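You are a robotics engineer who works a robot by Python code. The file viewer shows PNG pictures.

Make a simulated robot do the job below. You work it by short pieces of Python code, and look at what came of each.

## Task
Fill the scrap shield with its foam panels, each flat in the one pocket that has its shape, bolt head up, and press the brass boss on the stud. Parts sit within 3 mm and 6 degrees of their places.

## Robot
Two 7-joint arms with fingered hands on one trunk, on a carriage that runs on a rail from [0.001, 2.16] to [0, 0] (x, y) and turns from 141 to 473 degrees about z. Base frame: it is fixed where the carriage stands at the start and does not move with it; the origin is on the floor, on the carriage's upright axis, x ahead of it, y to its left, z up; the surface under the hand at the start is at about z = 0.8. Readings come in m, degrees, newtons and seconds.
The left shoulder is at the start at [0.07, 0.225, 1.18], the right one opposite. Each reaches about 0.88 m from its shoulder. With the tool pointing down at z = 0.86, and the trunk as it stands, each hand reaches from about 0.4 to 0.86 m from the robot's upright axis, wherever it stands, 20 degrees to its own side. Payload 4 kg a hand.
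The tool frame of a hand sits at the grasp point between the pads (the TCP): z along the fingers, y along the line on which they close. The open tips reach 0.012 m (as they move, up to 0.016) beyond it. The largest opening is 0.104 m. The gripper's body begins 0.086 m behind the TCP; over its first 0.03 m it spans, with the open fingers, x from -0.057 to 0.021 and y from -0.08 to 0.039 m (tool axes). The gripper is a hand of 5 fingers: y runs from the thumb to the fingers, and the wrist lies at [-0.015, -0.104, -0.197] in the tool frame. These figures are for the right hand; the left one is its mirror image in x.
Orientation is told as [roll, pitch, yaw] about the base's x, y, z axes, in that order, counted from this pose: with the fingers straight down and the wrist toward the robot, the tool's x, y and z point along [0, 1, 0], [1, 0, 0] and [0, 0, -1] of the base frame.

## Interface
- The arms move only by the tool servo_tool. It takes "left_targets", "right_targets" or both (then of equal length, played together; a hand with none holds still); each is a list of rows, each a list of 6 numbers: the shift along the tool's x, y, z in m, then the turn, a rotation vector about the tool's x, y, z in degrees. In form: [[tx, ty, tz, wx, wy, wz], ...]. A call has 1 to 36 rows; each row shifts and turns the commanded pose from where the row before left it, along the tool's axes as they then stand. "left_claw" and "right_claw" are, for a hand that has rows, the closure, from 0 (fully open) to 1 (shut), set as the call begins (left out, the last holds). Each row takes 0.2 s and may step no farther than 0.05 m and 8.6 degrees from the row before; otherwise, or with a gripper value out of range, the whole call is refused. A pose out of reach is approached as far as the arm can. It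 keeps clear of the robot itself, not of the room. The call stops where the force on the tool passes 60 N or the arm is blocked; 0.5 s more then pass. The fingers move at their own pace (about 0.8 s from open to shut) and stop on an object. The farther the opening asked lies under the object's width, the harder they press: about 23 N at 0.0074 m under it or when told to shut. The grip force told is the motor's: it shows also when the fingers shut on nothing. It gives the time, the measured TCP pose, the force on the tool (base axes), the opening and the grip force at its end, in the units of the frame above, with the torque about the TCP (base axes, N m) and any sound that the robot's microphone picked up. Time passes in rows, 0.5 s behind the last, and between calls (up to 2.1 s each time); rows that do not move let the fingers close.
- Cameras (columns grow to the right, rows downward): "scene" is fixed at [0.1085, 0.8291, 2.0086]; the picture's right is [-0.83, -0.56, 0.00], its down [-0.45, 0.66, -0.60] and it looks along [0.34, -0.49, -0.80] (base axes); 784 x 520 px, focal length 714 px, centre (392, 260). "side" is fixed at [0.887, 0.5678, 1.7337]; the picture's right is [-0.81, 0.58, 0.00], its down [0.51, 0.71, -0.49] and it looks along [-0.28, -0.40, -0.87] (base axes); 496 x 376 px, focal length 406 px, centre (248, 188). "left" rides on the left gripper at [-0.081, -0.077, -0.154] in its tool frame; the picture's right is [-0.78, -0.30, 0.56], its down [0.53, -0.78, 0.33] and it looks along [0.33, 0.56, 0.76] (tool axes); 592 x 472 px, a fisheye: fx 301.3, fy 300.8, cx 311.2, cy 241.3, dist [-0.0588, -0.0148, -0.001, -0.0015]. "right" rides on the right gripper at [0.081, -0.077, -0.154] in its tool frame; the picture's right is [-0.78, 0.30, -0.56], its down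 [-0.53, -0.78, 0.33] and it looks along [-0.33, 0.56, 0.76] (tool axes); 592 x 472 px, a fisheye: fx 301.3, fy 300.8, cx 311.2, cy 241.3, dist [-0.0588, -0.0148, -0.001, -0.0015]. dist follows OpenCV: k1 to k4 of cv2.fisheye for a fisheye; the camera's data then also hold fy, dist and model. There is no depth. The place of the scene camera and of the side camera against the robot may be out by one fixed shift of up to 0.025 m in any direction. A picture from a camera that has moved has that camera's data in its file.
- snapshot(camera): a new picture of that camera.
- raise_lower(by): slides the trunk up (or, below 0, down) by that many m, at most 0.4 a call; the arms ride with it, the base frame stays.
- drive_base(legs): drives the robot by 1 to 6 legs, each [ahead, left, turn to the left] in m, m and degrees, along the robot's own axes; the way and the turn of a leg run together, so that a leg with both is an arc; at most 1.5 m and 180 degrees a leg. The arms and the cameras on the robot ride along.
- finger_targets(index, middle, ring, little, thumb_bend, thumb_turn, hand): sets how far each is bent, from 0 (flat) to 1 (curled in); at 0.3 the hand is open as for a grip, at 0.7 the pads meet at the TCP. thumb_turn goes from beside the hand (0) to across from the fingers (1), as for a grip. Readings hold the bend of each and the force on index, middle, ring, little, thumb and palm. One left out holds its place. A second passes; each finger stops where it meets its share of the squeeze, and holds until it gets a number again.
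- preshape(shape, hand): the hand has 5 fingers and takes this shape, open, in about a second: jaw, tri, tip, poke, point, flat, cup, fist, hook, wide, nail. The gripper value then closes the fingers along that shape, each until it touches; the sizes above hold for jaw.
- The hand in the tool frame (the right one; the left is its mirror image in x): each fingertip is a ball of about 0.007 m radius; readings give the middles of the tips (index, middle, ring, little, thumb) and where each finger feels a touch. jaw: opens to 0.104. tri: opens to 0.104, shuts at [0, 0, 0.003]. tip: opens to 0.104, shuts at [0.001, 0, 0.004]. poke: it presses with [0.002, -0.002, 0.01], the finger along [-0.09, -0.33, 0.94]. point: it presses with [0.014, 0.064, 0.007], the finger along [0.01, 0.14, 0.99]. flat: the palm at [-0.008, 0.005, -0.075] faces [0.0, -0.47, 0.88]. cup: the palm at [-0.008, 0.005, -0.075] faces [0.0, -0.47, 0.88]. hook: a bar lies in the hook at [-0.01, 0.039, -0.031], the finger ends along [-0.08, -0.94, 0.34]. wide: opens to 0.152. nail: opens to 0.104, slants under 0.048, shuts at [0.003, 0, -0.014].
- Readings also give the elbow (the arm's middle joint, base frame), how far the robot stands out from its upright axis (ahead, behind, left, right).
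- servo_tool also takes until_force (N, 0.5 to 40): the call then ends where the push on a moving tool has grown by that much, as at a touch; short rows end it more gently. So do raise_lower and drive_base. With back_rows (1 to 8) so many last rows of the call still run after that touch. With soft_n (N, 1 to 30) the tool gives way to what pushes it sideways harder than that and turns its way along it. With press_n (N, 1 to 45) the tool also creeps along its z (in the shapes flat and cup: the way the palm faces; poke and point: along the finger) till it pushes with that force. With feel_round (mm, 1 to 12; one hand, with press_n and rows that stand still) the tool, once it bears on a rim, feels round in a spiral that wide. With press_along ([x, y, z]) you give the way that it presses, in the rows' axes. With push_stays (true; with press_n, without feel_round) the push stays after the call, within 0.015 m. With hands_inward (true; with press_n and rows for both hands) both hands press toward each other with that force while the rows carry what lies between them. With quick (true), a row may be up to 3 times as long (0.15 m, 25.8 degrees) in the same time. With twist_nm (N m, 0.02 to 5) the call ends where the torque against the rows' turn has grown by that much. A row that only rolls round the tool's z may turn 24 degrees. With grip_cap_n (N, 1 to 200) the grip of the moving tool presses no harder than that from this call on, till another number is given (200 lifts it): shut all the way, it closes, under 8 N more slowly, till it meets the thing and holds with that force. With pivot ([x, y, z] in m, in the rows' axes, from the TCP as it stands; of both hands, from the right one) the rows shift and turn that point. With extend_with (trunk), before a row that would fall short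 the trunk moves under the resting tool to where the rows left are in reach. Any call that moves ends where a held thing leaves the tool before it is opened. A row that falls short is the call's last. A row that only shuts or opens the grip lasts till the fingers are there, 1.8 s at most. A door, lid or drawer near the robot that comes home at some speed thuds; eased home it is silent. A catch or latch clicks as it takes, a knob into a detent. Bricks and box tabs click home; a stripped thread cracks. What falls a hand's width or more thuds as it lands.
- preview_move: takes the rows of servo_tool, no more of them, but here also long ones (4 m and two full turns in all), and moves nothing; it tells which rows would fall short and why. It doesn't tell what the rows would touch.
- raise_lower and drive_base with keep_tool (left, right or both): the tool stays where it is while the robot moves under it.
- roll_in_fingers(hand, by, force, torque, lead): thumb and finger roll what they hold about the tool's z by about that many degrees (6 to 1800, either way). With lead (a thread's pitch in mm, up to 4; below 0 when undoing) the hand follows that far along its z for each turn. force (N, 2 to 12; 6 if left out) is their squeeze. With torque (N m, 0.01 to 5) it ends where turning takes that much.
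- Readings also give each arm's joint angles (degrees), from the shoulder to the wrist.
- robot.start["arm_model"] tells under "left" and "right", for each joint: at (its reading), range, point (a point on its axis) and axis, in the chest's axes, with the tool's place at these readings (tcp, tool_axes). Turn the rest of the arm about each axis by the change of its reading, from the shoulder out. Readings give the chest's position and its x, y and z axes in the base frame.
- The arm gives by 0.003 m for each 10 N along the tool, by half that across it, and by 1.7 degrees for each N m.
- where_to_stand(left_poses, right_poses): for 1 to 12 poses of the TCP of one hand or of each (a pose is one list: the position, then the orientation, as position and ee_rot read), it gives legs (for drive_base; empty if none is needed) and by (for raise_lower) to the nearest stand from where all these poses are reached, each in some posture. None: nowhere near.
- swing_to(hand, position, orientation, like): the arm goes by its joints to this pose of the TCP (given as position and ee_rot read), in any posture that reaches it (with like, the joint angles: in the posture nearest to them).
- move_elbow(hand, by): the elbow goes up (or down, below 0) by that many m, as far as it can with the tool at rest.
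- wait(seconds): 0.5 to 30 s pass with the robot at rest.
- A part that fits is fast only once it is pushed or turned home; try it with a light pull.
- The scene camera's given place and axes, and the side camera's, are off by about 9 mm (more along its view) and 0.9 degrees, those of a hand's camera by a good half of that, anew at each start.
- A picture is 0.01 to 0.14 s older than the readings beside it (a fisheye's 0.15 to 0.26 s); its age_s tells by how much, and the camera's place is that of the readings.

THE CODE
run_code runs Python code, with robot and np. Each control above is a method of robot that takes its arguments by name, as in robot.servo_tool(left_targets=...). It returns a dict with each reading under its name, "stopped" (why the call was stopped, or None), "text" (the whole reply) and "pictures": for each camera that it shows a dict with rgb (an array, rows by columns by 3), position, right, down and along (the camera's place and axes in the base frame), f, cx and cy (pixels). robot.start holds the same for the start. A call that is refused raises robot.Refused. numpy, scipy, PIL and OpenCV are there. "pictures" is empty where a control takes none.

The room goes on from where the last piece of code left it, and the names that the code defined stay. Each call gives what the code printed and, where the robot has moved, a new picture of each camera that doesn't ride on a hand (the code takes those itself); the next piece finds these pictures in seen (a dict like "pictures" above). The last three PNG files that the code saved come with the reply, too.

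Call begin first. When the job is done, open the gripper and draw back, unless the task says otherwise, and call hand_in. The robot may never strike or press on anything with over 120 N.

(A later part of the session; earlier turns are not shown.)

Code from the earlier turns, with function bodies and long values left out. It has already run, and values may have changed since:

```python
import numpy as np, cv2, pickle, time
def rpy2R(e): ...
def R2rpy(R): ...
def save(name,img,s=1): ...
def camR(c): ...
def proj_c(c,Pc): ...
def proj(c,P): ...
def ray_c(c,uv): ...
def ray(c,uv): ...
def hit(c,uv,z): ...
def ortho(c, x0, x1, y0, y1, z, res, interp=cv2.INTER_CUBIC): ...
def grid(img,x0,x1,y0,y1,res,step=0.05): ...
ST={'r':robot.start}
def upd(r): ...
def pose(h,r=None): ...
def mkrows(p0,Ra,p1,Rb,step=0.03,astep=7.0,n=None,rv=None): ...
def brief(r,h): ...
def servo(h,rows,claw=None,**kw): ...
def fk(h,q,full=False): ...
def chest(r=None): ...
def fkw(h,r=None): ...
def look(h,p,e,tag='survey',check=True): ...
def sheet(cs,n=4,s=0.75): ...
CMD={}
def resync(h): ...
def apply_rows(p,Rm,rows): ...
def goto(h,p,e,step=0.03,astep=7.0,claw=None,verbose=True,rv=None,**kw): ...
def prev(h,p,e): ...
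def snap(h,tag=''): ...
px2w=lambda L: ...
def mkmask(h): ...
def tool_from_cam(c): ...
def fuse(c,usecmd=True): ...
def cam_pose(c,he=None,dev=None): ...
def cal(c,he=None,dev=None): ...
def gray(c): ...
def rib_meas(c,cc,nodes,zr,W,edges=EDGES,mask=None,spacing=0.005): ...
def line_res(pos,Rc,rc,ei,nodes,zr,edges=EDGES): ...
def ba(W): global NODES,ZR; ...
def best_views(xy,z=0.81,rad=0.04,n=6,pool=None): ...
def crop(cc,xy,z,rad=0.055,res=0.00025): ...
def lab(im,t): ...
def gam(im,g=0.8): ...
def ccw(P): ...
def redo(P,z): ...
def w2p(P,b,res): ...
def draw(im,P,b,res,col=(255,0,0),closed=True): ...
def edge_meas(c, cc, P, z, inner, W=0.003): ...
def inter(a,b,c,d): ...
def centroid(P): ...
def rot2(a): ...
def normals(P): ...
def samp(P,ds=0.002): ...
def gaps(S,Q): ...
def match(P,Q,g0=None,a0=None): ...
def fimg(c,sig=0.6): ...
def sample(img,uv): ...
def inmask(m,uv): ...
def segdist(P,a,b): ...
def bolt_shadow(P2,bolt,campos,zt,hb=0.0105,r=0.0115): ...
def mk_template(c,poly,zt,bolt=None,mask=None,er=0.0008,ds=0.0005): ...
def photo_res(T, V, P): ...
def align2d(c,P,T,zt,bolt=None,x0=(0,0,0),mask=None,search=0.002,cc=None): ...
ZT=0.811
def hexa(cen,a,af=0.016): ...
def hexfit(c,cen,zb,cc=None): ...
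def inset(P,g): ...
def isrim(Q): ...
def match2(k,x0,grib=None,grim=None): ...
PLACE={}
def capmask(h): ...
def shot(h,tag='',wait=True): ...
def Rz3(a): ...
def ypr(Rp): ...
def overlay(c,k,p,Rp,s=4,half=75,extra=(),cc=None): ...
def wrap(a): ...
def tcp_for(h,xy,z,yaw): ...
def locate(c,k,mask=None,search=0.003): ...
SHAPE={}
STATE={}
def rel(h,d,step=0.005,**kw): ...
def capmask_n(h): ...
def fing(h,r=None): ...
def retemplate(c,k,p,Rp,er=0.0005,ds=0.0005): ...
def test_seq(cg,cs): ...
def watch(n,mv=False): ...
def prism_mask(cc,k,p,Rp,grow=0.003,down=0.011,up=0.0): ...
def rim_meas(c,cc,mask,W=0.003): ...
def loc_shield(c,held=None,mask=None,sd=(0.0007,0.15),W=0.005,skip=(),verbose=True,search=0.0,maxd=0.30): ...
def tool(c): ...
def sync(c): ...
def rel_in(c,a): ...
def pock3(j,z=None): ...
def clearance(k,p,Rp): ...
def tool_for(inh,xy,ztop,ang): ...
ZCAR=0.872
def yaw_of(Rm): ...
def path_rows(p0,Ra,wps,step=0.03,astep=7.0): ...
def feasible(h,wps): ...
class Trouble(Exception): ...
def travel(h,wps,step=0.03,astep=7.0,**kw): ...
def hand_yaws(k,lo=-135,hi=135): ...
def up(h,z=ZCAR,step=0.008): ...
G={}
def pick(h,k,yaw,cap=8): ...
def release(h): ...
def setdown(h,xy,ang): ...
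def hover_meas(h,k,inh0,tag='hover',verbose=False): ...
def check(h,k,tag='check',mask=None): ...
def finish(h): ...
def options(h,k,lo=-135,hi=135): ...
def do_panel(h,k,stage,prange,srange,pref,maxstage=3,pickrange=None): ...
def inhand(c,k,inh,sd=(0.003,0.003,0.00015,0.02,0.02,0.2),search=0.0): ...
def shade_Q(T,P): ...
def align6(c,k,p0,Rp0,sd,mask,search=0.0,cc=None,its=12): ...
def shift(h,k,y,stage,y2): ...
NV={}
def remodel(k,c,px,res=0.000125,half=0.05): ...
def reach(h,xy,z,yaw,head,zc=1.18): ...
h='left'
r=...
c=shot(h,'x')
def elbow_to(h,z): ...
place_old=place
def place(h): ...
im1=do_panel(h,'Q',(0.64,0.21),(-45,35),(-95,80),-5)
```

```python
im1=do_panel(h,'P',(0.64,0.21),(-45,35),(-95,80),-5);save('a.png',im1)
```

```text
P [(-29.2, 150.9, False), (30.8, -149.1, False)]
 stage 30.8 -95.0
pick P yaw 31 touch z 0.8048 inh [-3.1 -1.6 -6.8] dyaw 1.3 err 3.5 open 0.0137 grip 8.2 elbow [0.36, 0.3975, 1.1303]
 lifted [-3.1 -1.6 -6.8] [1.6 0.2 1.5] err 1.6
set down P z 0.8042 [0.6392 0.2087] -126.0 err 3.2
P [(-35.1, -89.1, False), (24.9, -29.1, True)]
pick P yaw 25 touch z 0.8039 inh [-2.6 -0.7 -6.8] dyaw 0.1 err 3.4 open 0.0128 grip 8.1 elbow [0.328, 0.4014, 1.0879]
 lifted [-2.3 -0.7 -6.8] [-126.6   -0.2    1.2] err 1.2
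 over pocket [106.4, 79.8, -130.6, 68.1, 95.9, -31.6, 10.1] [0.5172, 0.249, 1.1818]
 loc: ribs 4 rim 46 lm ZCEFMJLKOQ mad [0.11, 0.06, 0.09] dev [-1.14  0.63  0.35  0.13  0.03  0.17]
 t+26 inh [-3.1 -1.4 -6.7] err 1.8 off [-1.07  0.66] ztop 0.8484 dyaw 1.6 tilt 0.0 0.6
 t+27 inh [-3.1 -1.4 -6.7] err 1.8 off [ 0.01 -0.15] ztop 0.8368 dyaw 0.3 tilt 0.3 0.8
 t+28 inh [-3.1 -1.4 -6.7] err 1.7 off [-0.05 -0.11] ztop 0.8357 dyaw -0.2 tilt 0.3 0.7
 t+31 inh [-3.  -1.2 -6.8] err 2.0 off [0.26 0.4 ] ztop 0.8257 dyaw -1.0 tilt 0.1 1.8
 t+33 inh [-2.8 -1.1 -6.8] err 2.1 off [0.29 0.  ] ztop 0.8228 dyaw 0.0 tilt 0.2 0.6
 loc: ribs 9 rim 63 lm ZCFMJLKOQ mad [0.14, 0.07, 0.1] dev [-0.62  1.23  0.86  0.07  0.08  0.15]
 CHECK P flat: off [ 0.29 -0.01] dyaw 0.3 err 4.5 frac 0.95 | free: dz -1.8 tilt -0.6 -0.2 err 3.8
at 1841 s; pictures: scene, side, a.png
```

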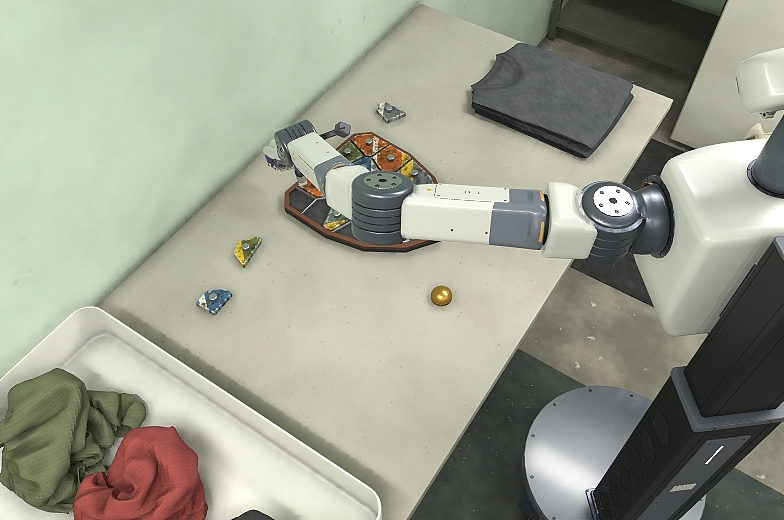

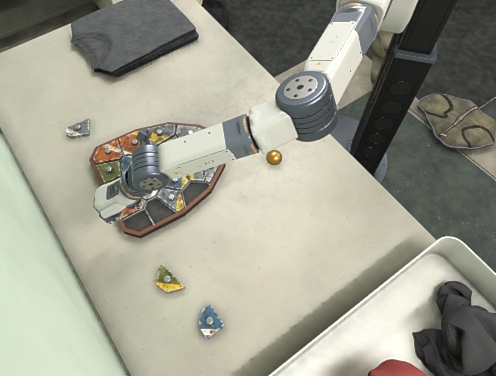

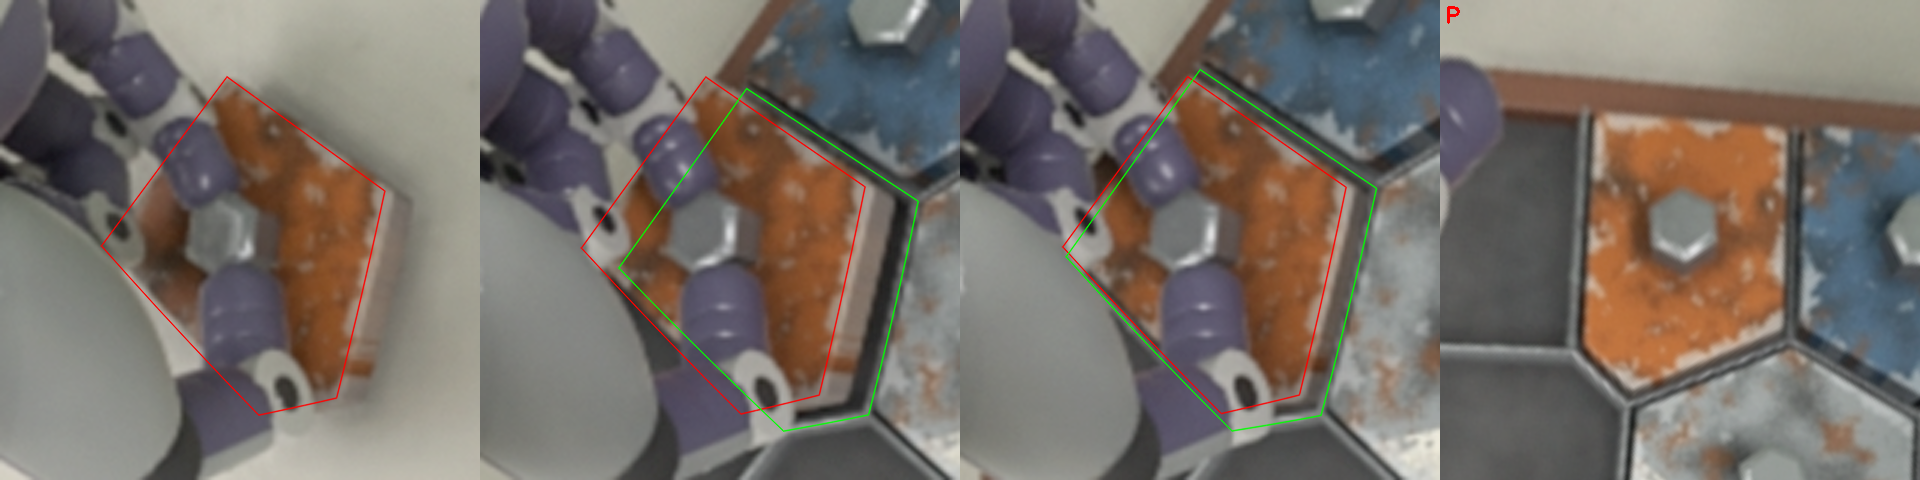

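```python
print(options(h,'S',-95,80),options(h,'R',-95,80))
shift(h,'S',37.0,(0.66,0.20),-52.3)
shift(h,'R',47.0,(0.67,0.31),72.5)
for kk in 'RS':
    xy=STATE[kk][0];travel(h,[([xy[0]+0.06,xy[1]+0.065,0.845],0)])
    c=shot(h,'nadir');sync(c);NV[kk]=c;up(h)
ims=[]
for kk in 'RS':
    c=NV[kk];a=locate(c,kk);STATE[kk]=(a['p'][:2],ypr(a['R'])[0]);xy=a['p'][:2];b=(xy[0]-.05,xy[0]+.05,xy[1]-.05,xy[1]+.05)
    im=gam(ortho(cal(c),*b,ZT,0.000125));ims.append(im.copy());draw(im,SHAPE[kk]@rot2(np.radians(STATE[kk][1])).T+xy,b,0.000125);ims.append(im);print(kk,a['err'],STATE[kk])
save('a.png',sheet(ims,2,1));print(ST['r']['left_joint angles'],ST['r']['left_elbow'])
```

```text
[(-23.0, -112.3, True), (37.0, -52.3, True)] [(-13.0, 72.5, True), (47.0, 132.5, False)]
pick S yaw 37 touch z 0.8050 inh [-2.  -0.8 -6.7] dyaw 0.7 err 4.7 open 0.0133 grip 7.7 elbow [0.5148, 0.2589, 1.16]
 lifted [-2.  -0.8 -6.7] [ 0.6 -0.8  1.2] err 1.1
set down S z 0.8050 [0.6605 0.199 ] -87.1 err 4.2
pick R yaw 47 touch z 0.8036 inh [-3.6 -2.  -6.7] dyaw 1.4 err 4.4 open 0.0125 grip 7.5 elbow [0.4888, 0.294, 1.1628]
 lifted [-3.6 -2.  -6.6] [ 1.9 -0.7  1.3] err 1.5
set down R z 0.8046 [0.6699 0.3111] 24.4 err 5.4
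R 6.132191083978156 (array([0.67159279, 0.31103203]), np.float64(24.43184222072052))
S 4.943468493488065 (array([0.65985333, 0.19916578]), np.float64(-87.02828439456022))
[62.5, 117.7, -97.4, 100.1, 61.2, -28.3, 57.3] [0.3705, 0.391, 1.2386]
at 1904 s; pictures: scene, side, a.png
```

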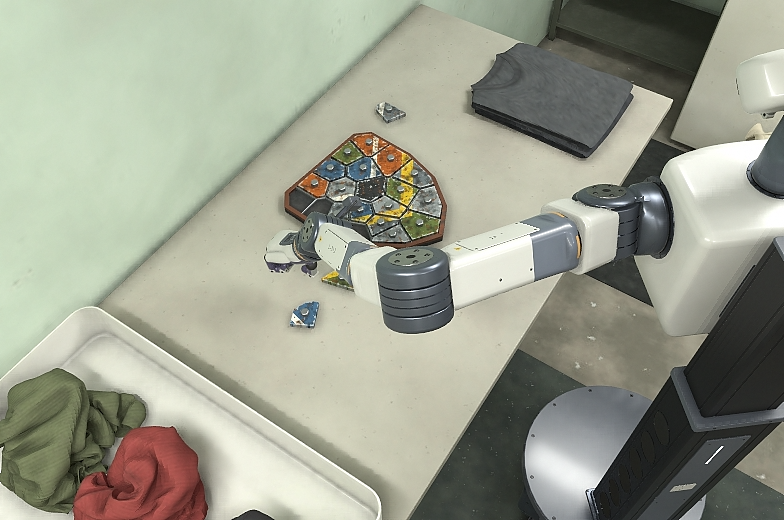

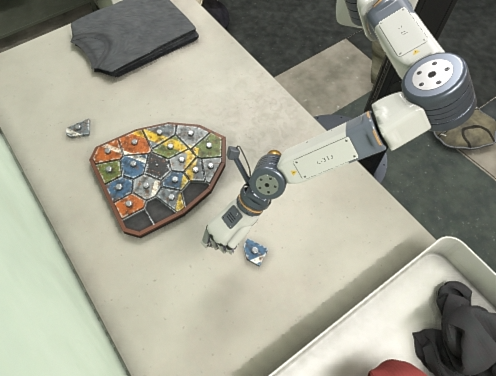

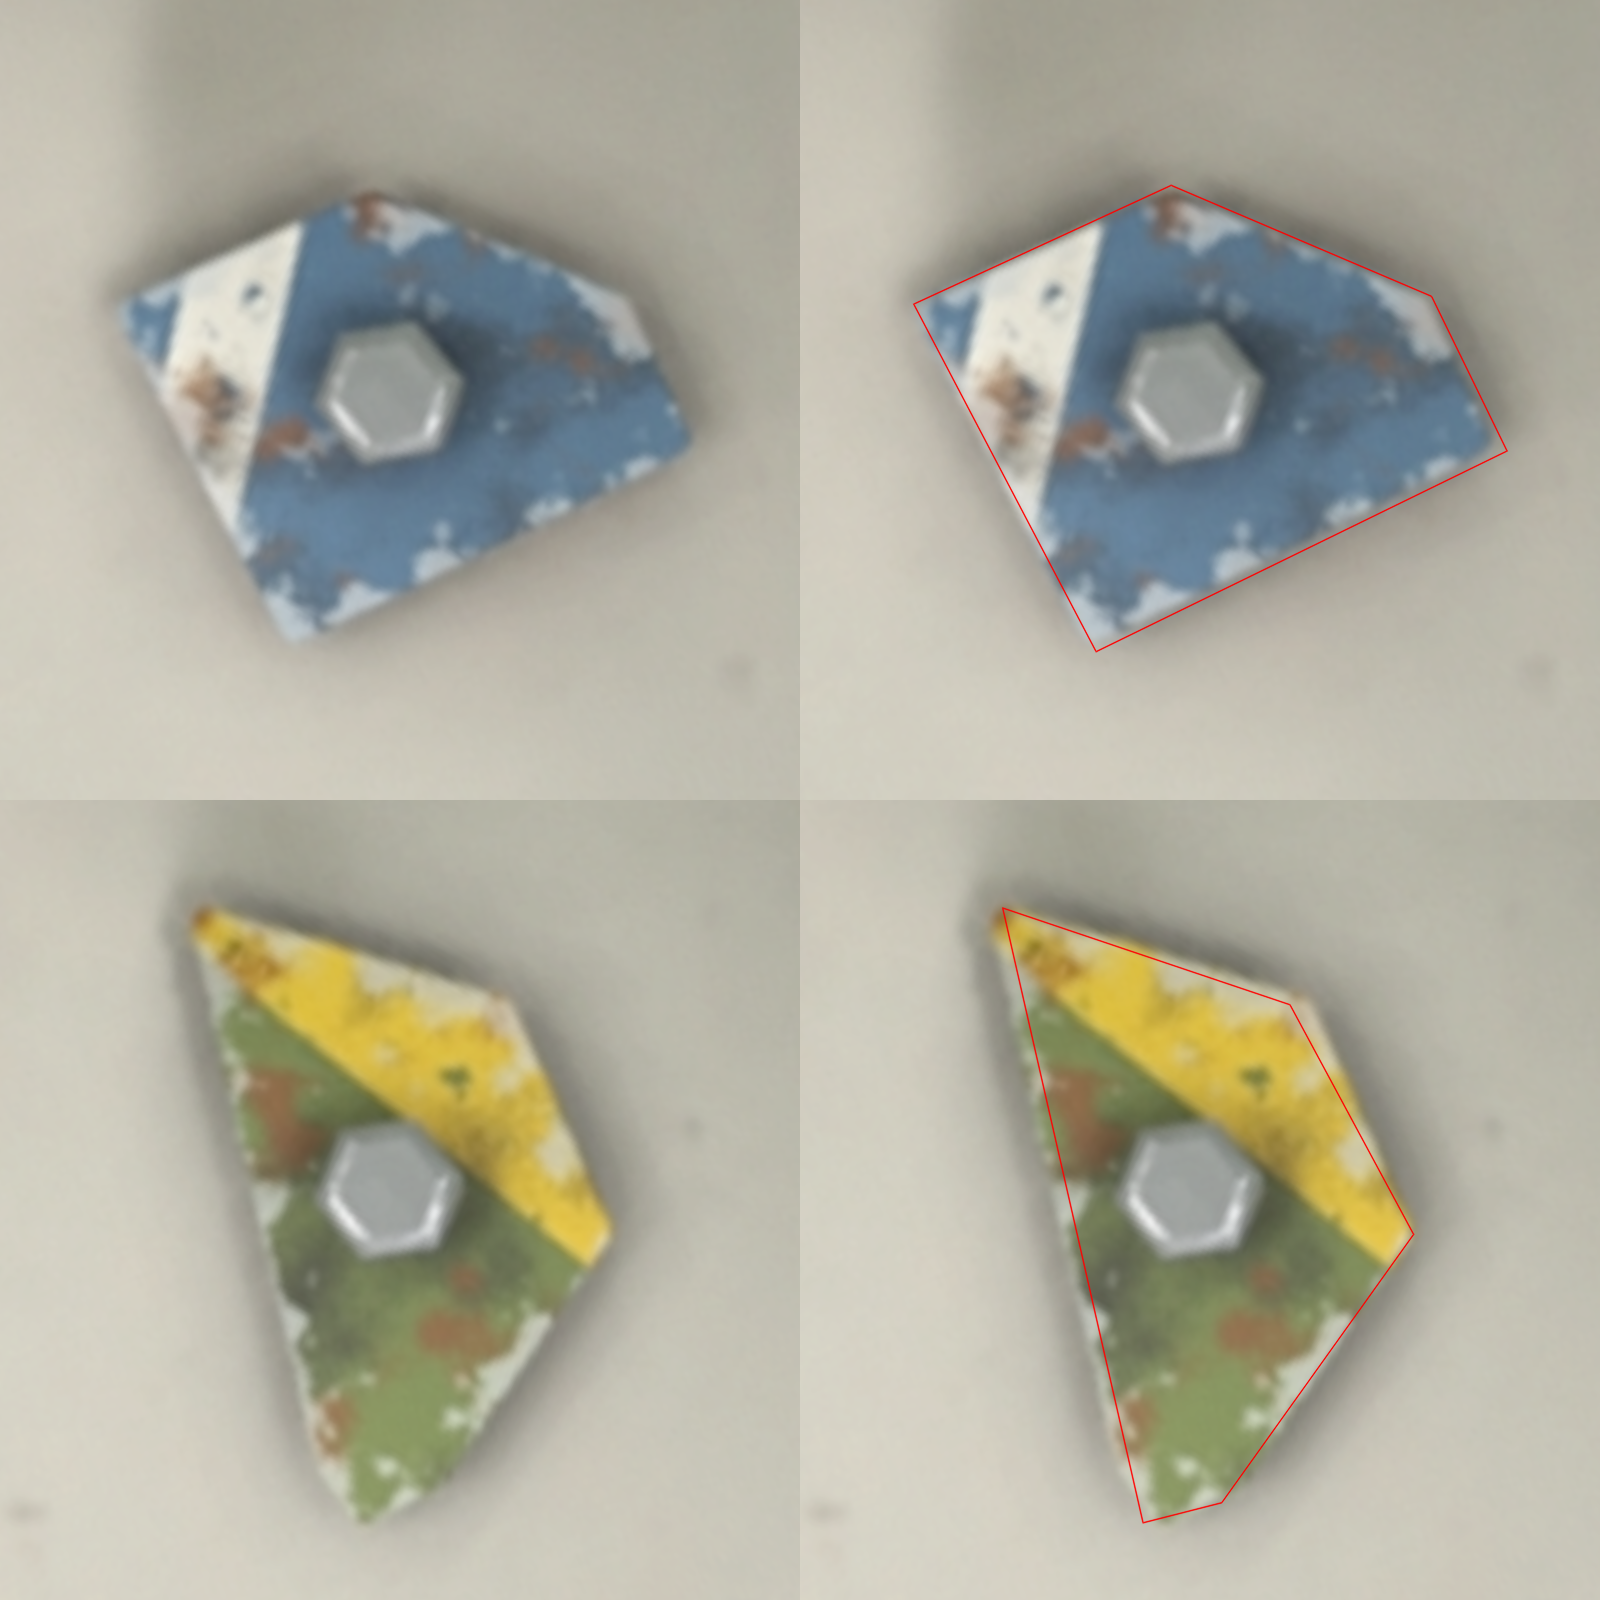

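```python
remodel('R',NV['R'],[(112,307),(372,188),(626,295),(697,448),(288,648)])
remodel('S',NV['S'],[(q,r-800) for q,r in [(188,920),(205,903),(508,996),(615,1232),(440,1492),(362,1528),(324,1478)]])
im1=do_panel(h,'S',(0.64,0.21),(-55,35),(-95,80),0);save('a.png',im1)
im2=do_panel(h,'R',(0.64,0.21),(-45,35),(-95,80),0);save('a.png',np.vstack([im1,im2]))
```

```text
R hex 39.64011451385706 [ 0.29625634 -0.01215564] [(np.float64(0.5980880471120743), 1), (np.float64(2.798950053516916), 2), (np.float64(2.9304858401216483), 11)] (array([0.86155631, 0.08325455]), np.float64(60.812707624398534)) 0.2976787275546748 clear 0.0011076755352964485
S hex 38.348486089961796 [ 0.18532034 -0.00862946] [(np.float64(0.6309766610894323), 12), (np.float64(2.616375393712562), 10), (np.float64(2.66237864562114), 13)] (array([0.70406805, 0.09049264]), np.float64(-3.5037568278094007)) 0.4294277483636331 clear 0.0009441456544609372
S [(-51.7, -55.2, True), (8.3, 4.8, True), (68.3, 64.8, True)]
pick S yaw 8 touch z 0.8045 inh [-2.2 -1.2 -7. ] dyaw 0.8 err 3.9 open 0.013 grip 8.5 elbow [0.391, 0.3875, 1.202]
 lifted [-2.2 -1.2 -7. ] [1.4 0.1 1.3] err 1.1
 over pocket [69.6, 101.7, -92.7, 112.4, 45.1, -57.1, 83.8] [0.4414, 0.349, 1.195]
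 loc: ribs 9 rim 29 lm ZGCEDFBHNIMJLKQP mad [0.21, 0.1, 0.08] dev [-0.31  0.34 -0.1   0.05  0.08  0.22]
 t+26 inh [-1.9 -1.9 -6.9] err 1.8 off [-0.31 -0.21] ztop 0.8473 dyaw -2.3 tilt 0.2 2.0
 t+27 inh [-1.9 -1.9 -6.9] err 1.8 off [-0.61  0.48] ztop 0.8364 dyaw -0.3 tilt -0.2 1.6
 t+28 inh [-1.9 -1.9 -6.9] err 1.9 off [-0.01 -0.26] ztop 0.8346 dyaw 0.2 tilt -0.2 1.6
 t+31 inh [-2.2 -1.7 -6.9] err 1.8 off [ 0.45 -0.39] ztop 0.8238 dyaw 2.0 tilt 0.0 0.8
 loc: ribs 9 rim 61 lm ZGCEDFBIMJLQP mad [0.26, 0.07, 0.06] dev [-0.31 -0.17  0.15  0.02  0.09  0.16]
 CHECK S flat: off [ 0.72 -0.26] dyaw 1.6 err 4.1 frac 0.96 | free: dz -1.7 tilt -0.4 -0.5 err 3.5
R [(-50.4, 10.5, True), (9.6, 70.5, True), (69.6, 130.5, False)]
pick R yaw -50 touch z 0.8046 inh [-2.5 -0.7 -6.8] dyaw 1.2 err 3.3 open 0.013 grip 7.9 elbow [0.3253, 0.4156, 1.1376]
 lifted [-2.4 -0.8 -6.8] [1.5 1.2 0.3] err 1.3
 over pocket [59.9, 82.9, -74.3, 74.0, 56.3, -54.4, 64.4] [0.5065, 0.2687, 1.1493]
 loc: ribs 1 rim 52 lm ZCMJLKQP mad [0.21, 0.06, 0.11] dev [-0.8   0.62  0.49  0.03  0.06  0.19]
 t+26 inh [-3.3 -1.2 -6.8] err 2.1 off [-0.7   1.84] ztop 0.8461 dyaw 1.0 tilt -1.9 1.8
 t+27 inh [-3.3 -1.2 -6.8] err 2.1 off [ 0.62 -0.31] ztop 0.8371 dyaw -0.1 tilt -2.1 1.6
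 t+28 inh [-3.  -1.4 -6.8] err 2.5 off [-0.05  0.76] ztop 0.8351 dyaw 0.7 tilt -0.9 0.4
 t+29 inh [-3.1 -1.4 -6.8] err 2.4 off [ 0.59 -0.11] ztop 0.8352 dyaw 0.2 tilt -1.2 0.2
 t+32 inh [-2.7 -1.3 -6.8] err 2.7 off [-0.53 -0.51] ztop 0.8233 dyaw 0.2 tilt -0.9 0.4
 loc: ribs 0 rim 76 lm ZCMJLKQP mad [None, 0.08, 0.11] dev [-1.39 -0.03  0.03  0.03  0.08  0.17]
 CHECK R flat: off [-0.11 -0.21] dyaw -0.2 err 4.4 frac 0.95 | free: dz -1.2 tilt -0.6 -0.3 err 3.9
at 2001 s; pictures: scene, side, a.png
```

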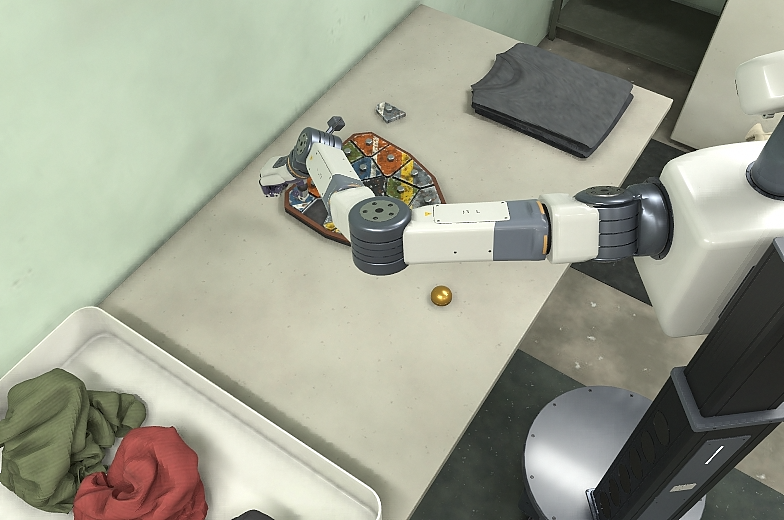

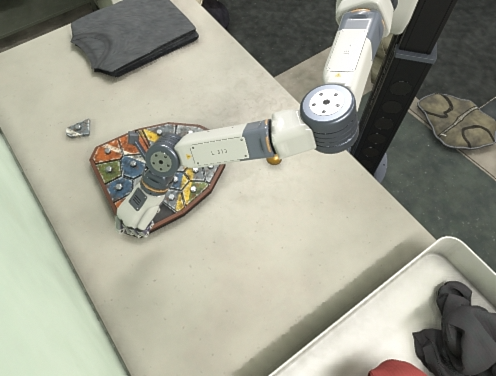

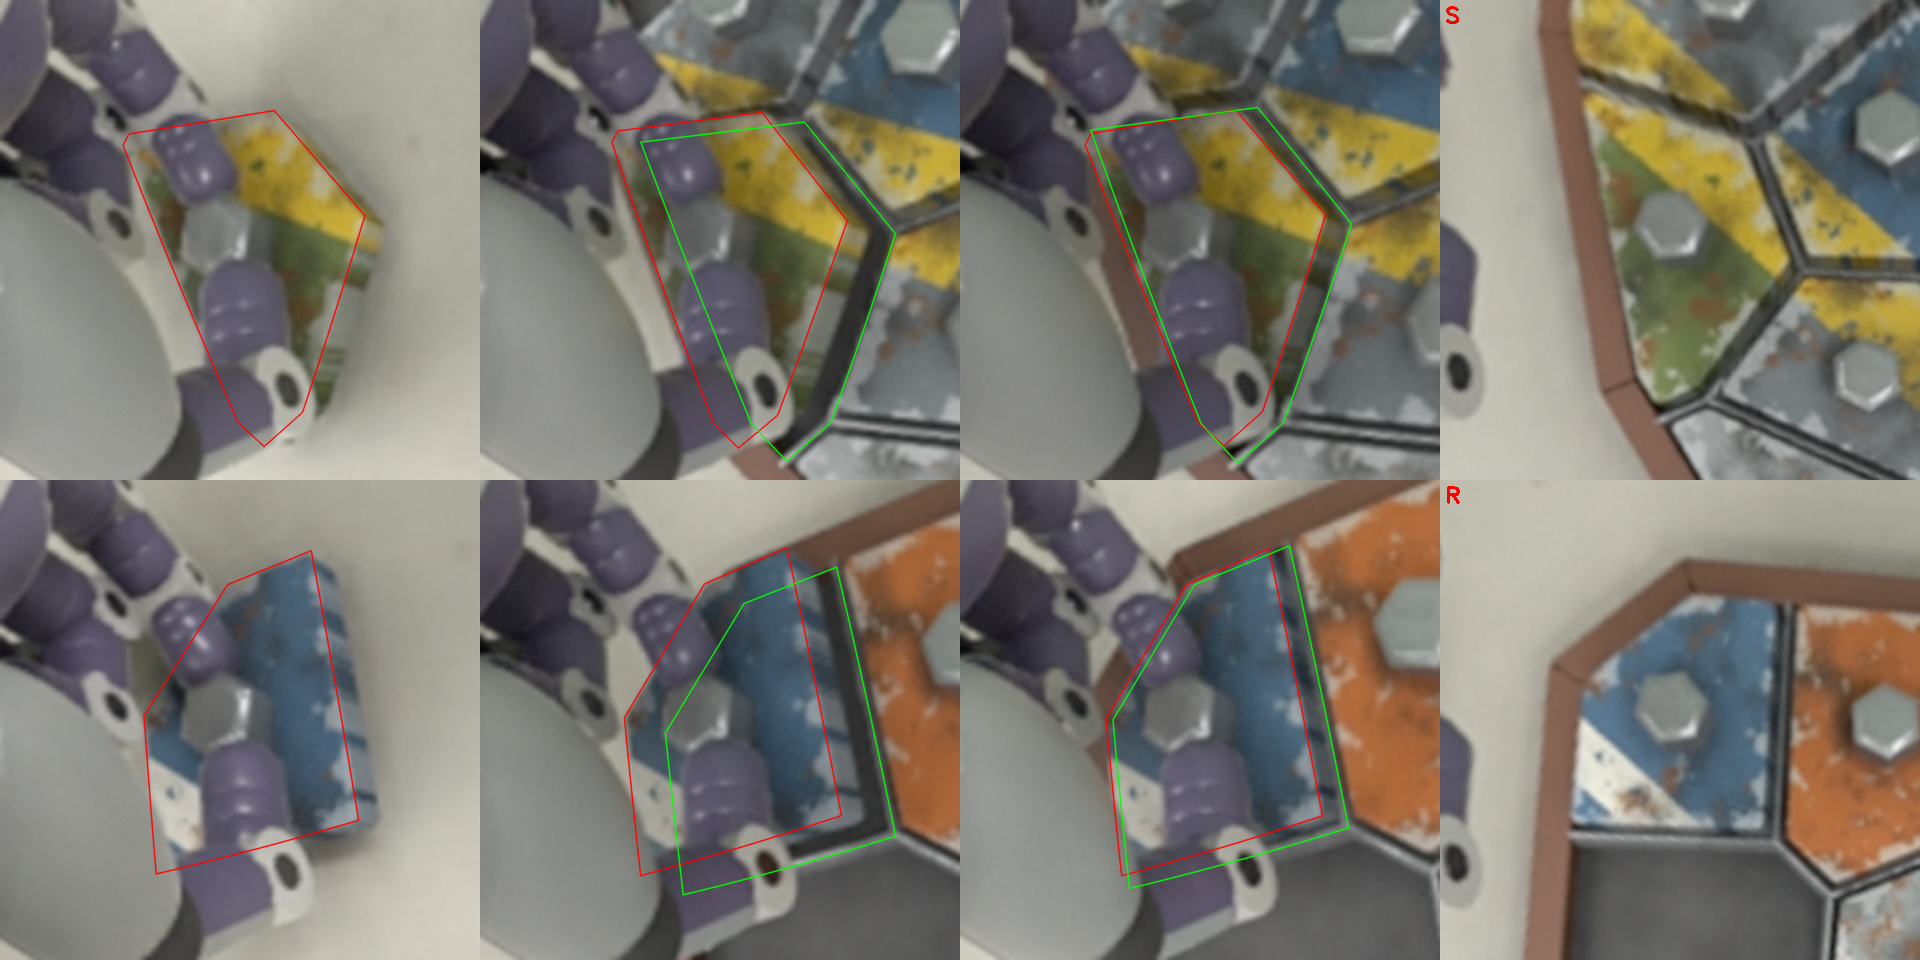

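```python
travel('left',[([0.70,0.10,0.95],0)])
c=shot('right','x');sync(c);r=travel('right',[([0.30,-0.50,1.03],-49)]);print(r['right_elbow'])
r=upd(robot.drive_base(legs=[[0,0,-25]]));print(r['stopped'],r['robot x, y, heading'],r['right_elbow'],r['right_position'],r['left_position'],r['left_joint angles'])
for hh in('left','right'):
    c=shot(hh,'x');sync(c)
print(options('left','A',-95,80))
```

```text
[-0.0808, -0.5188, 1.2834]
None [0.0014, 0.001, -74.4] [-0.2986, -0.4376, 1.2813] [0.0599, -0.5794, 1.03] [0.6776, -0.2049, 0.9487] [57.6, 109.7, -72.1, 116.7, 56.7, -57.8, 73.1]
[(-50.0, -117.3, False), (10.0, -57.3, True)]
at 2008 s; pictures: scene, side
```

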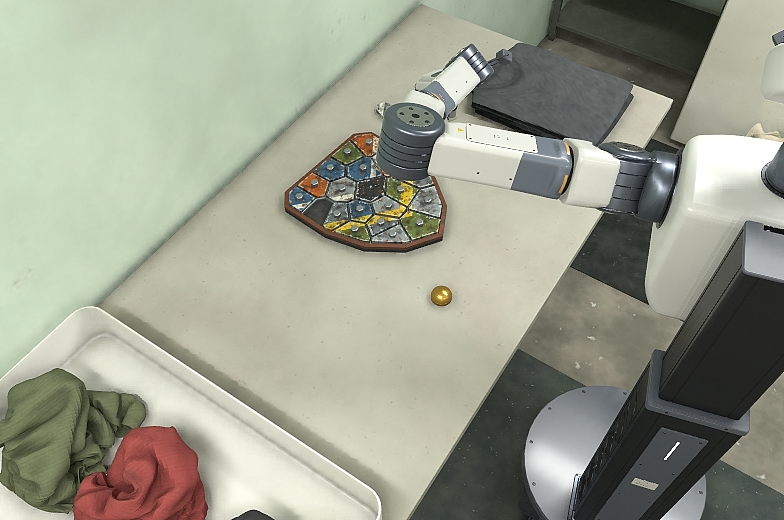

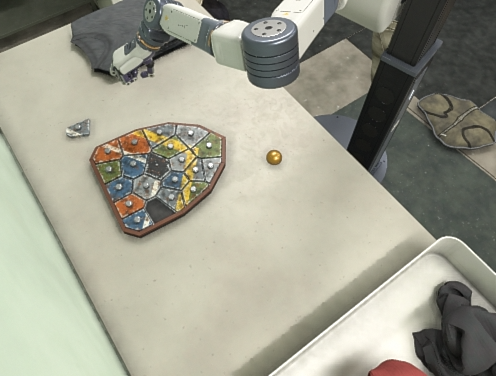

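```python
shift(h,'A',10.0,(0.68,-0.26),-57.3)
kk='A';xy=STATE[kk][0];travel(h,[([xy[0]+0.06,xy[1]+0.065,ZCAR],0),([xy[0]+0.06,xy[1]+0.065,0.85],0)])
c=shot(h,'nadir');sync(c);NV[kk]=c;up(h)
a=locate(c,kk);STATE[kk]=(a['p'][:2],ypr(a['R'])[0]);xy=a['p'][:2];b=(xy[0]-.05,xy[0]+.05,xy[1]-.05,xy[1]+.05)
im=gam(ortho(cal(c),*b,ZT,0.000125));ims=[im.copy()];draw(im,SHAPE[kk]@rot2(np.radians(STATE[kk][1])).T+xy,b,0.000125);ims.append(im);print(kk,a['err'],STATE[kk])
save('a.png',sheet(ims,2,1));print(ST['r']['left_joint angles'],ST['r']['left_elbow'])
```

```text
pick A yaw 10 touch z 0.8038 inh [-2.9 -1.8 -6.8] dyaw 1.0 err 4.2 open 0.0124 grip 7.8 elbow [0.5672, -0.0371, 1.0986]
 lifted [-2.9 -1.6 -6.8] [ 1.7 -0.1  2. ] err 1.3
set down A z 0.8049 [ 0.6796 -0.2606] -66.6 err 4.9
A 5.083269045644786 (array([ 0.67947662, -0.26078793]), np.float64(-66.78087035147546))
[51.3, 98.0, -75.5, 101.3, 49.5, -63.8, 96.5] [0.5603, 0.1012, 1.2013]
at 2039 s; pictures: scene, side, a.png
```

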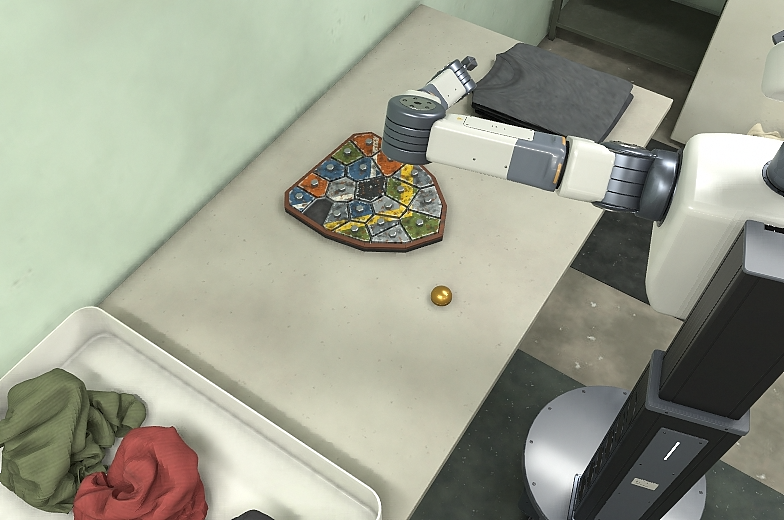

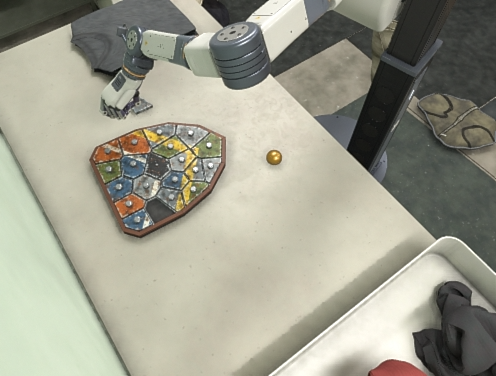

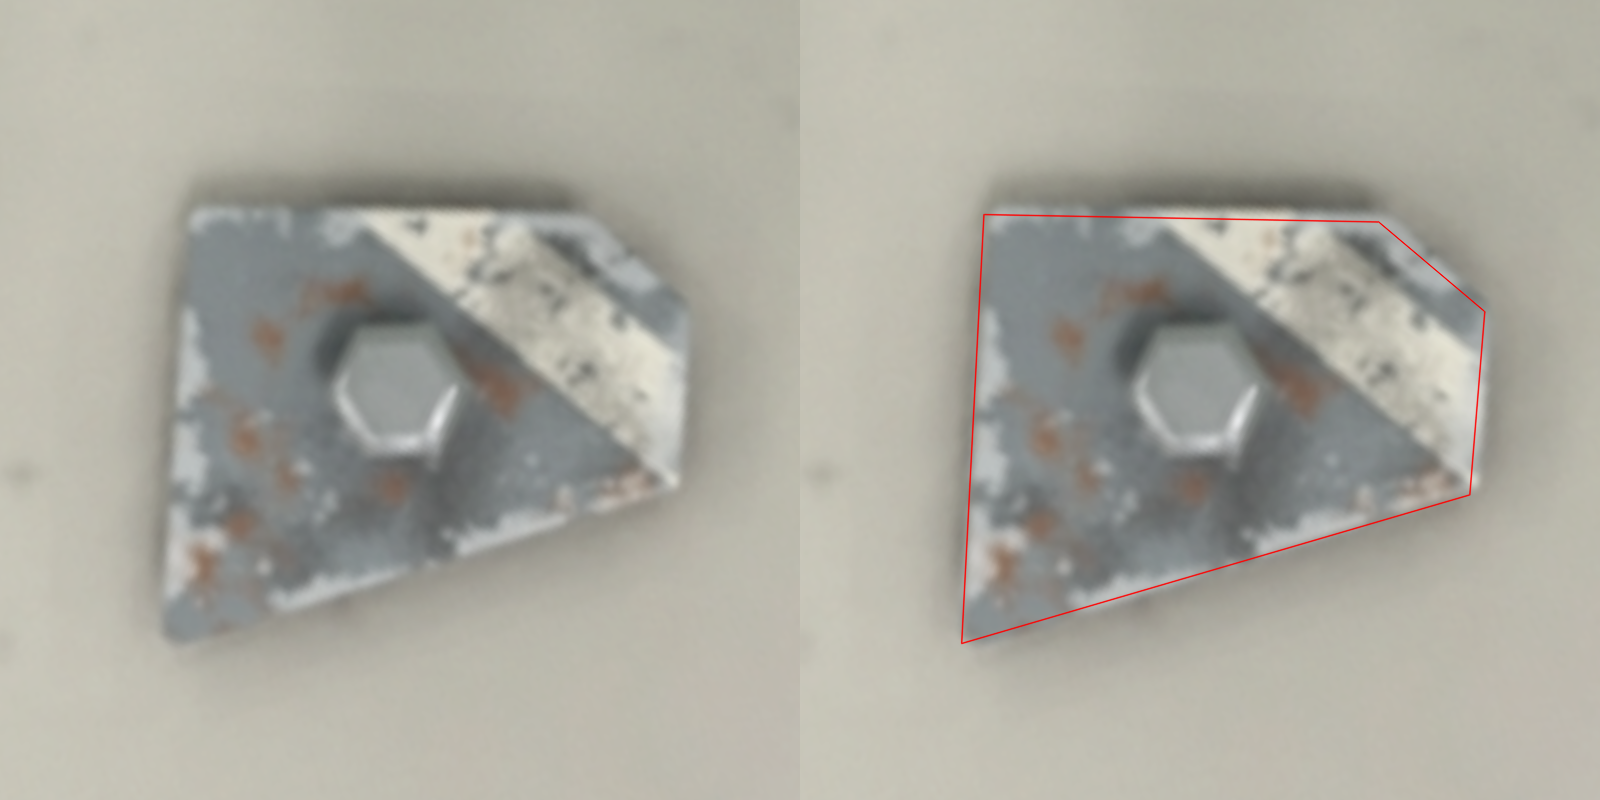

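```python
remodel('A',NV['A'],[(188,204),(588,212),(692,306),(682,490),(162,648)])
travel(h,[([0.68,-0.22,0.95],-20)])
r=upd(robot.drive_base(legs=[[0,0,30]]));print(r['stopped'],r['robot x, y, heading'],r['right_position'],r['left_position'],r['left_joint angles'])
for hh in('left','right'):
    c=shot(hh,'x');sync(c)
im1=do_panel(h,'A',(0.64,0.21),(-45,35),(-95,80),0);save('a.png',im1)
```

```text
A hex 32.099255449701324 [0.19212687 0.20269735] [(np.float64(0.4989627149543098), 6), (np.float64(2.8600254776686063), 2), (np.float64(3.397396508850954), 14)] (array([0.80635523, 0.08482174]), np.float64(-0.860430143599458)) 0.3891836063002048 clear 0.0008680612484427419
None [-0.0007, 0.0006, -44.6] [0.3398, -0.4738, 1.0298] [0.6983, 0.1464, 0.9497] [59.5, 105.2, -72.2, 115.2, 54.3, -64.7, 78.8]
A [(-57.9, -58.8, True), (2.1, 1.2, True), (62.1, 61.2, True)]
pick A yaw 2 touch z 0.8039 inh [-3.4 -0.9 -7.4] dyaw -1.2 err 3.0 open 0.0137 grip 8.1 elbow [0.5183, 0.0635, 1.0497]
 lifted [-3.4 -0.7 -7.4] [-1.   0.7  1.5] err 1.6
 over pocket [51.8, 83.4, -66.9, 86.7, 52.4, -54.4, 65.1] [0.4792, 0.3132, 1.1541]
 loc: ribs 0 rim 13 lm ZCEIMJLKOQPSR mad [None, 0.12, 0.09] dev [-0.42  0.05  0.1   0.04  0.05  0.14]
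 t+26 inh [-3.6 -1.3 -7.3] err 2.4 off [-0.99  0.49] ztop 0.8460 dyaw -0.6 tilt 1.0 0.8
 t+27 inh [-3.5 -1.3 -7.3] err 2.4 off [-0.25 -0.31] ztop 0.8370 dyaw -0.2 tilt 1.0 0.9
 t+28 inh [-3.6 -1.3 -7.3] err 2.6 off [0.7  0.38] ztop 0.8349 dyaw 0.3 tilt 1.2 0.5
 t+29 inh [-3.6 -1.3 -7.3] err 2.4 off [-0.2  -0.48] ztop 0.8360 dyaw -0.2 tilt 1.0 0.8
 t+32 inh [-3.6 -1.  -7.2] err 2.5 off [0.02 0.15] ztop 0.8259 dyaw -0.6 tilt 0.4 2.2
 t+34 inh [-3.7 -0.9 -7.3] err 2.5 off [0.32 0.36] ztop 0.8252 dyaw 0.4 tilt -0.1 2.4
  not seated, lifting
 t+37 inh [-3.7 -1.3 -7.4] err 2.5 off [-0.32 -1.05] ztop 0.8359 dyaw 0.9 tilt 0.7 0.2
 t+38 inh [-3.7 -1.3 -7.4] err 2.6 off [0.12 0.1 ] ztop 0.8353 dyaw 0.2 tilt 0.3 0.4
 t+41 inh [-4.  -1.4 -7.3] err 2.7 off [0.27 0.14] ztop 0.8256 dyaw -0.5 tilt -0.6 2.3
 t+44 inh [-4.1 -1.4 -7.3] err 2.5 off [0.4  0.22] ztop 0.8260 dyaw -0.7 tilt -0.8 0.9
  not seated, lifting
 t+46 inh [-3.8 -1.9 -7.3] err 2.2 off [-0.9  -0.07] ztop 0.8367 dyaw 0.0 tilt 0.4 1.5
 t+47 inh [-3.8 -1.9 -7.3] err 2.2 off [-0.32  0.54] ztop 0.8347 dyaw 0.0 tilt 0.5 2.2
 t+50 inh [-4.  -1.8 -7.3] err 2.5 off [0.56 0.16] ztop 0.8253 dyaw 0.1 tilt -0.0 0.6
 t+52 inh [-4.2 -1.7 -7.3] err 2.9 off [ 0.33 -0.38] ztop 0.8258 dyaw 0.1 tilt 0.2 1.4
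  not seated, lifting
 t+54 inh [-4.2 -1.7 -7.3] err 2.5 off [ 0.48 -1.09] ztop 0.8361 dyaw 0.8 tilt 0.7 1.5
Traceback (most recent call last):
  File "code69", line 7, in <module>
    im1=do_panel(h,'A',(0.64,0.21),(-45,35),(-95,80),0);save('a.png',im1)
  File "code39", line 8, in do_panel
    y=min(d,key=lambda a:abs(a[1]-pref))[0];pick(h,k,y);return place(h)
                                                               ~~~~~^^^
  File "code63", line 16, in place
    return place_old(h,go=False)
  File "code42", line 28, in place
    save('a.png',np.hstack(G[h]['ims']));raise Trouble('not seated')
                                         ^^^^^^^^^^^^^^^^^^^^^^^^^^^
Trouble: not seated
at 2111 s; pictures: scene, side, a.png
```

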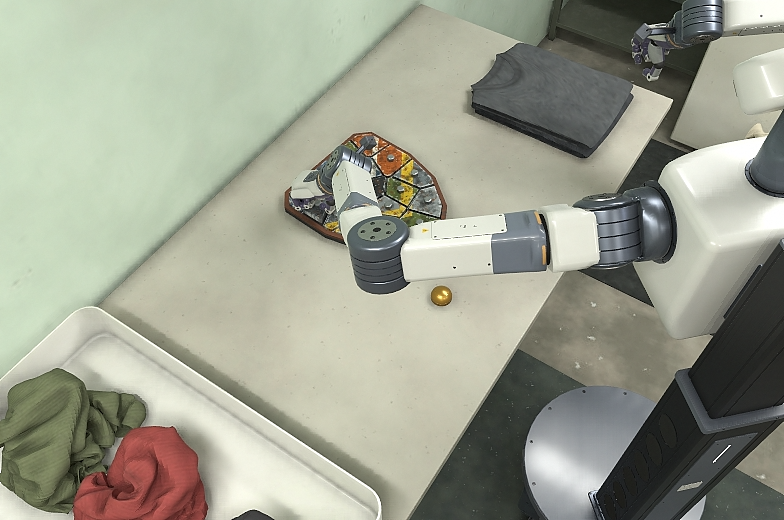

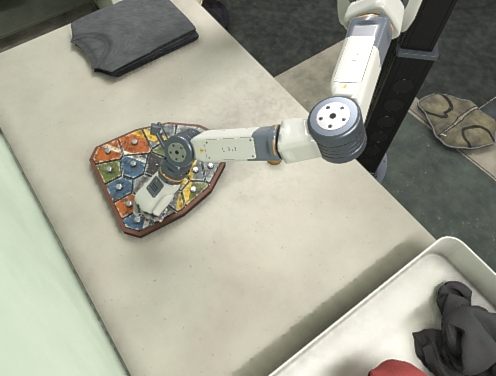

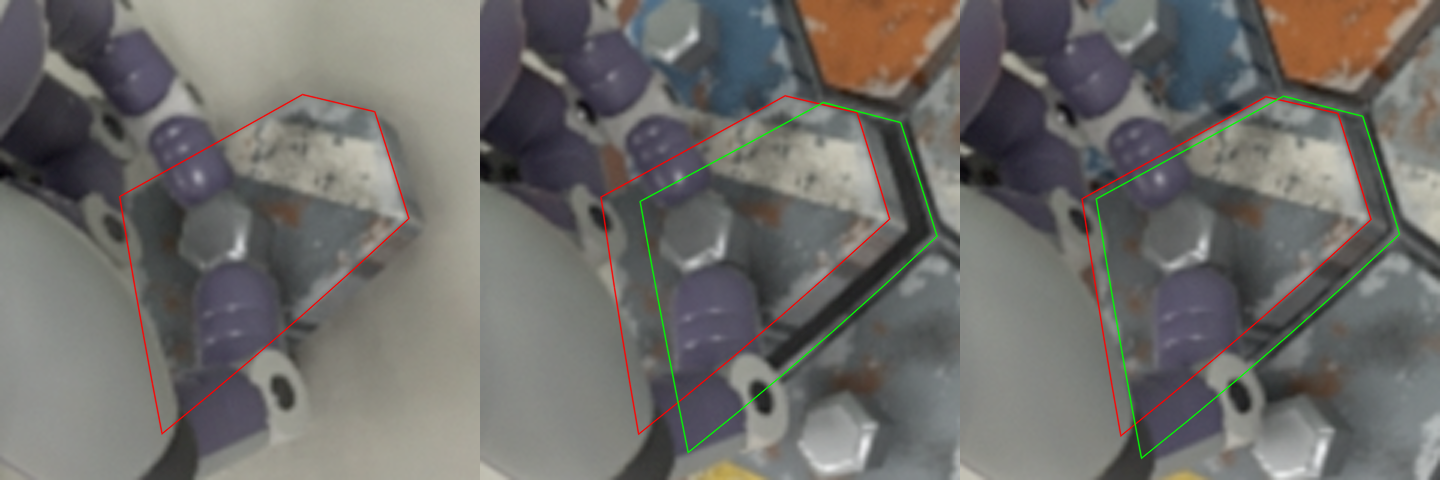

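```python
up(h);setdown(h,(0.66,0.21),PLACE['A'][1])
o=options(h,'A',-95,80);print(o)
y=[a for a in o if a[2] and a[1]<-40][0][0]
pick(h,'A',y);im=place(h);save('a.png',im)
```

```text
set down A z 0.8031 [0.6593 0.2105] -1.8 err 4.6
[(-59.7, -58.8, True), (0.3, 1.2, True), (60.3, 61.2, True)]
pick A yaw -60 touch z 0.8057 inh [-3.  -1.1 -7.1] dyaw 0.6 err 3.2 open 0.0129 grip 7.9 elbow [0.4483, 0.3349, 1.2704]
 lifted [-2.8 -0.9 -7.1] [-0.2  1.6 -0. ] err 1.6
 over pocket [-53.4, 121.1, -9.4, 65.4, 23.9, 35.3, 87.3] [0.5209, 0.2127, 1.2704]
Traceback (most recent call last):
  File "code70", line 5, in <module>
    pick(h,'A',y);im=place(h);save('a.png',im)
                     ~~~~~^^^
  File "code63", line 12, in place
    if not t.startswith('every row'): raise Trouble(t)
                                      ^^^^^^^^^^^^^^^^
Trouble: left hand would fall short: row 19 (row 19: joint 1 at its end (1 is at the shoulder); short by 0.004 m and 0.0 degrees; another posture of the arm reaches the last pose; with extend_with the robot looks for a place from which the rows are in reach)
left fingertips at the last pose, as now bent (base frame): [[0.813, 0.071, 0.822], [0.815, 0.091, 0.866], [0.828, 0.101, 0.873], [0.838, 0.108, 0.878], [0.8, 0.096, 0.823]]
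at 2140 s; pictures: scene, side
```

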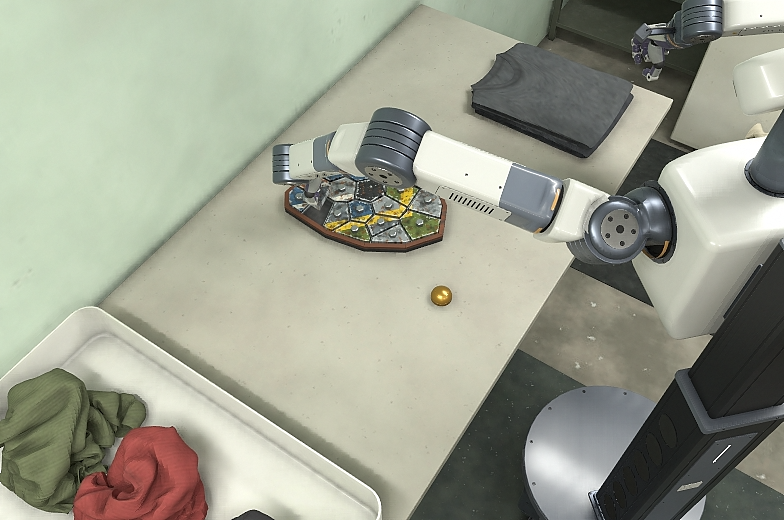

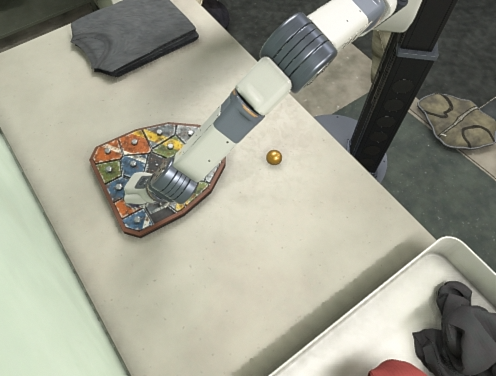

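```python
r=upd(robot.raise_lower(by=-0.07,keep_tool='left'));brief(r,'left');print(r['left_joint angles'],r['left_elbow'],r['right_position'],r['chest position'])
for hh in('left','right'):
    c=shot(hh,'x');sync(c)
im=place(h);save('a.png',im)
```

```text
left t=2142.0 pos [0.8081 0.0833 0.8729] rot [0.0, -0.2, -60.3] F [-0.5, -0.5, -0.2] open 0.0127 grip 7.9 stopped None
[-40.8, 126.0, -19.9, 68.7, 23.0, 39.4, 91.6] [0.5028, 0.2096, 1.2471] [0.3394, -0.4726, 0.9612] [0.0003, 0.0002, 1.1126]
 over pocket [-40.9, 125.9, -19.9, 68.6, 23.1, 39.2, 91.9] [0.5057, 0.2066, 1.2456]
 loc: ribs 0 rim 22 lm ZGCEDFBHNIMJLQS mad [None, 0.25, 0.07] dev [-0.88  0.16  0.57  0.09  0.08  0.17]
 t+26 inh [-2.4 -1.4 -7.1] err 2.1 off [-1.85  1.55] ztop 0.8464 dyaw -1.5 tilt 1.2 0.9
 t+27 inh [-2.3 -1.4 -7.1] err 2.2 off [-0.02 -0.72] ztop 0.8369 dyaw -0.2 tilt 1.3 0.8
 t+28 inh [-2.3 -1.4 -7.1] err 2.1 off [0.16 0.64] ztop 0.8348 dyaw 0.2 tilt 1.3 0.8
 t+31 inh [-2.3 -1.4 -7. ] err 2.7 off [0.26 0.49] ztop 0.8235 dyaw 0.4 tilt 0.7 0.2
 loc: ribs 0 rim 4 lm ZCEDHIMJLQPSR mad [None, 0.62, 0.18] dev [-1.45  0.45  0.89  0.04  0.13  0.12]
 CHECK A flat: off [0.7  0.06] dyaw 0.6 err 5.2 frac 0.96 | free: dz -2.3 tilt -1.1 -0.5 err 4.0
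at 2172 s; pictures: scene, side, a.png
```

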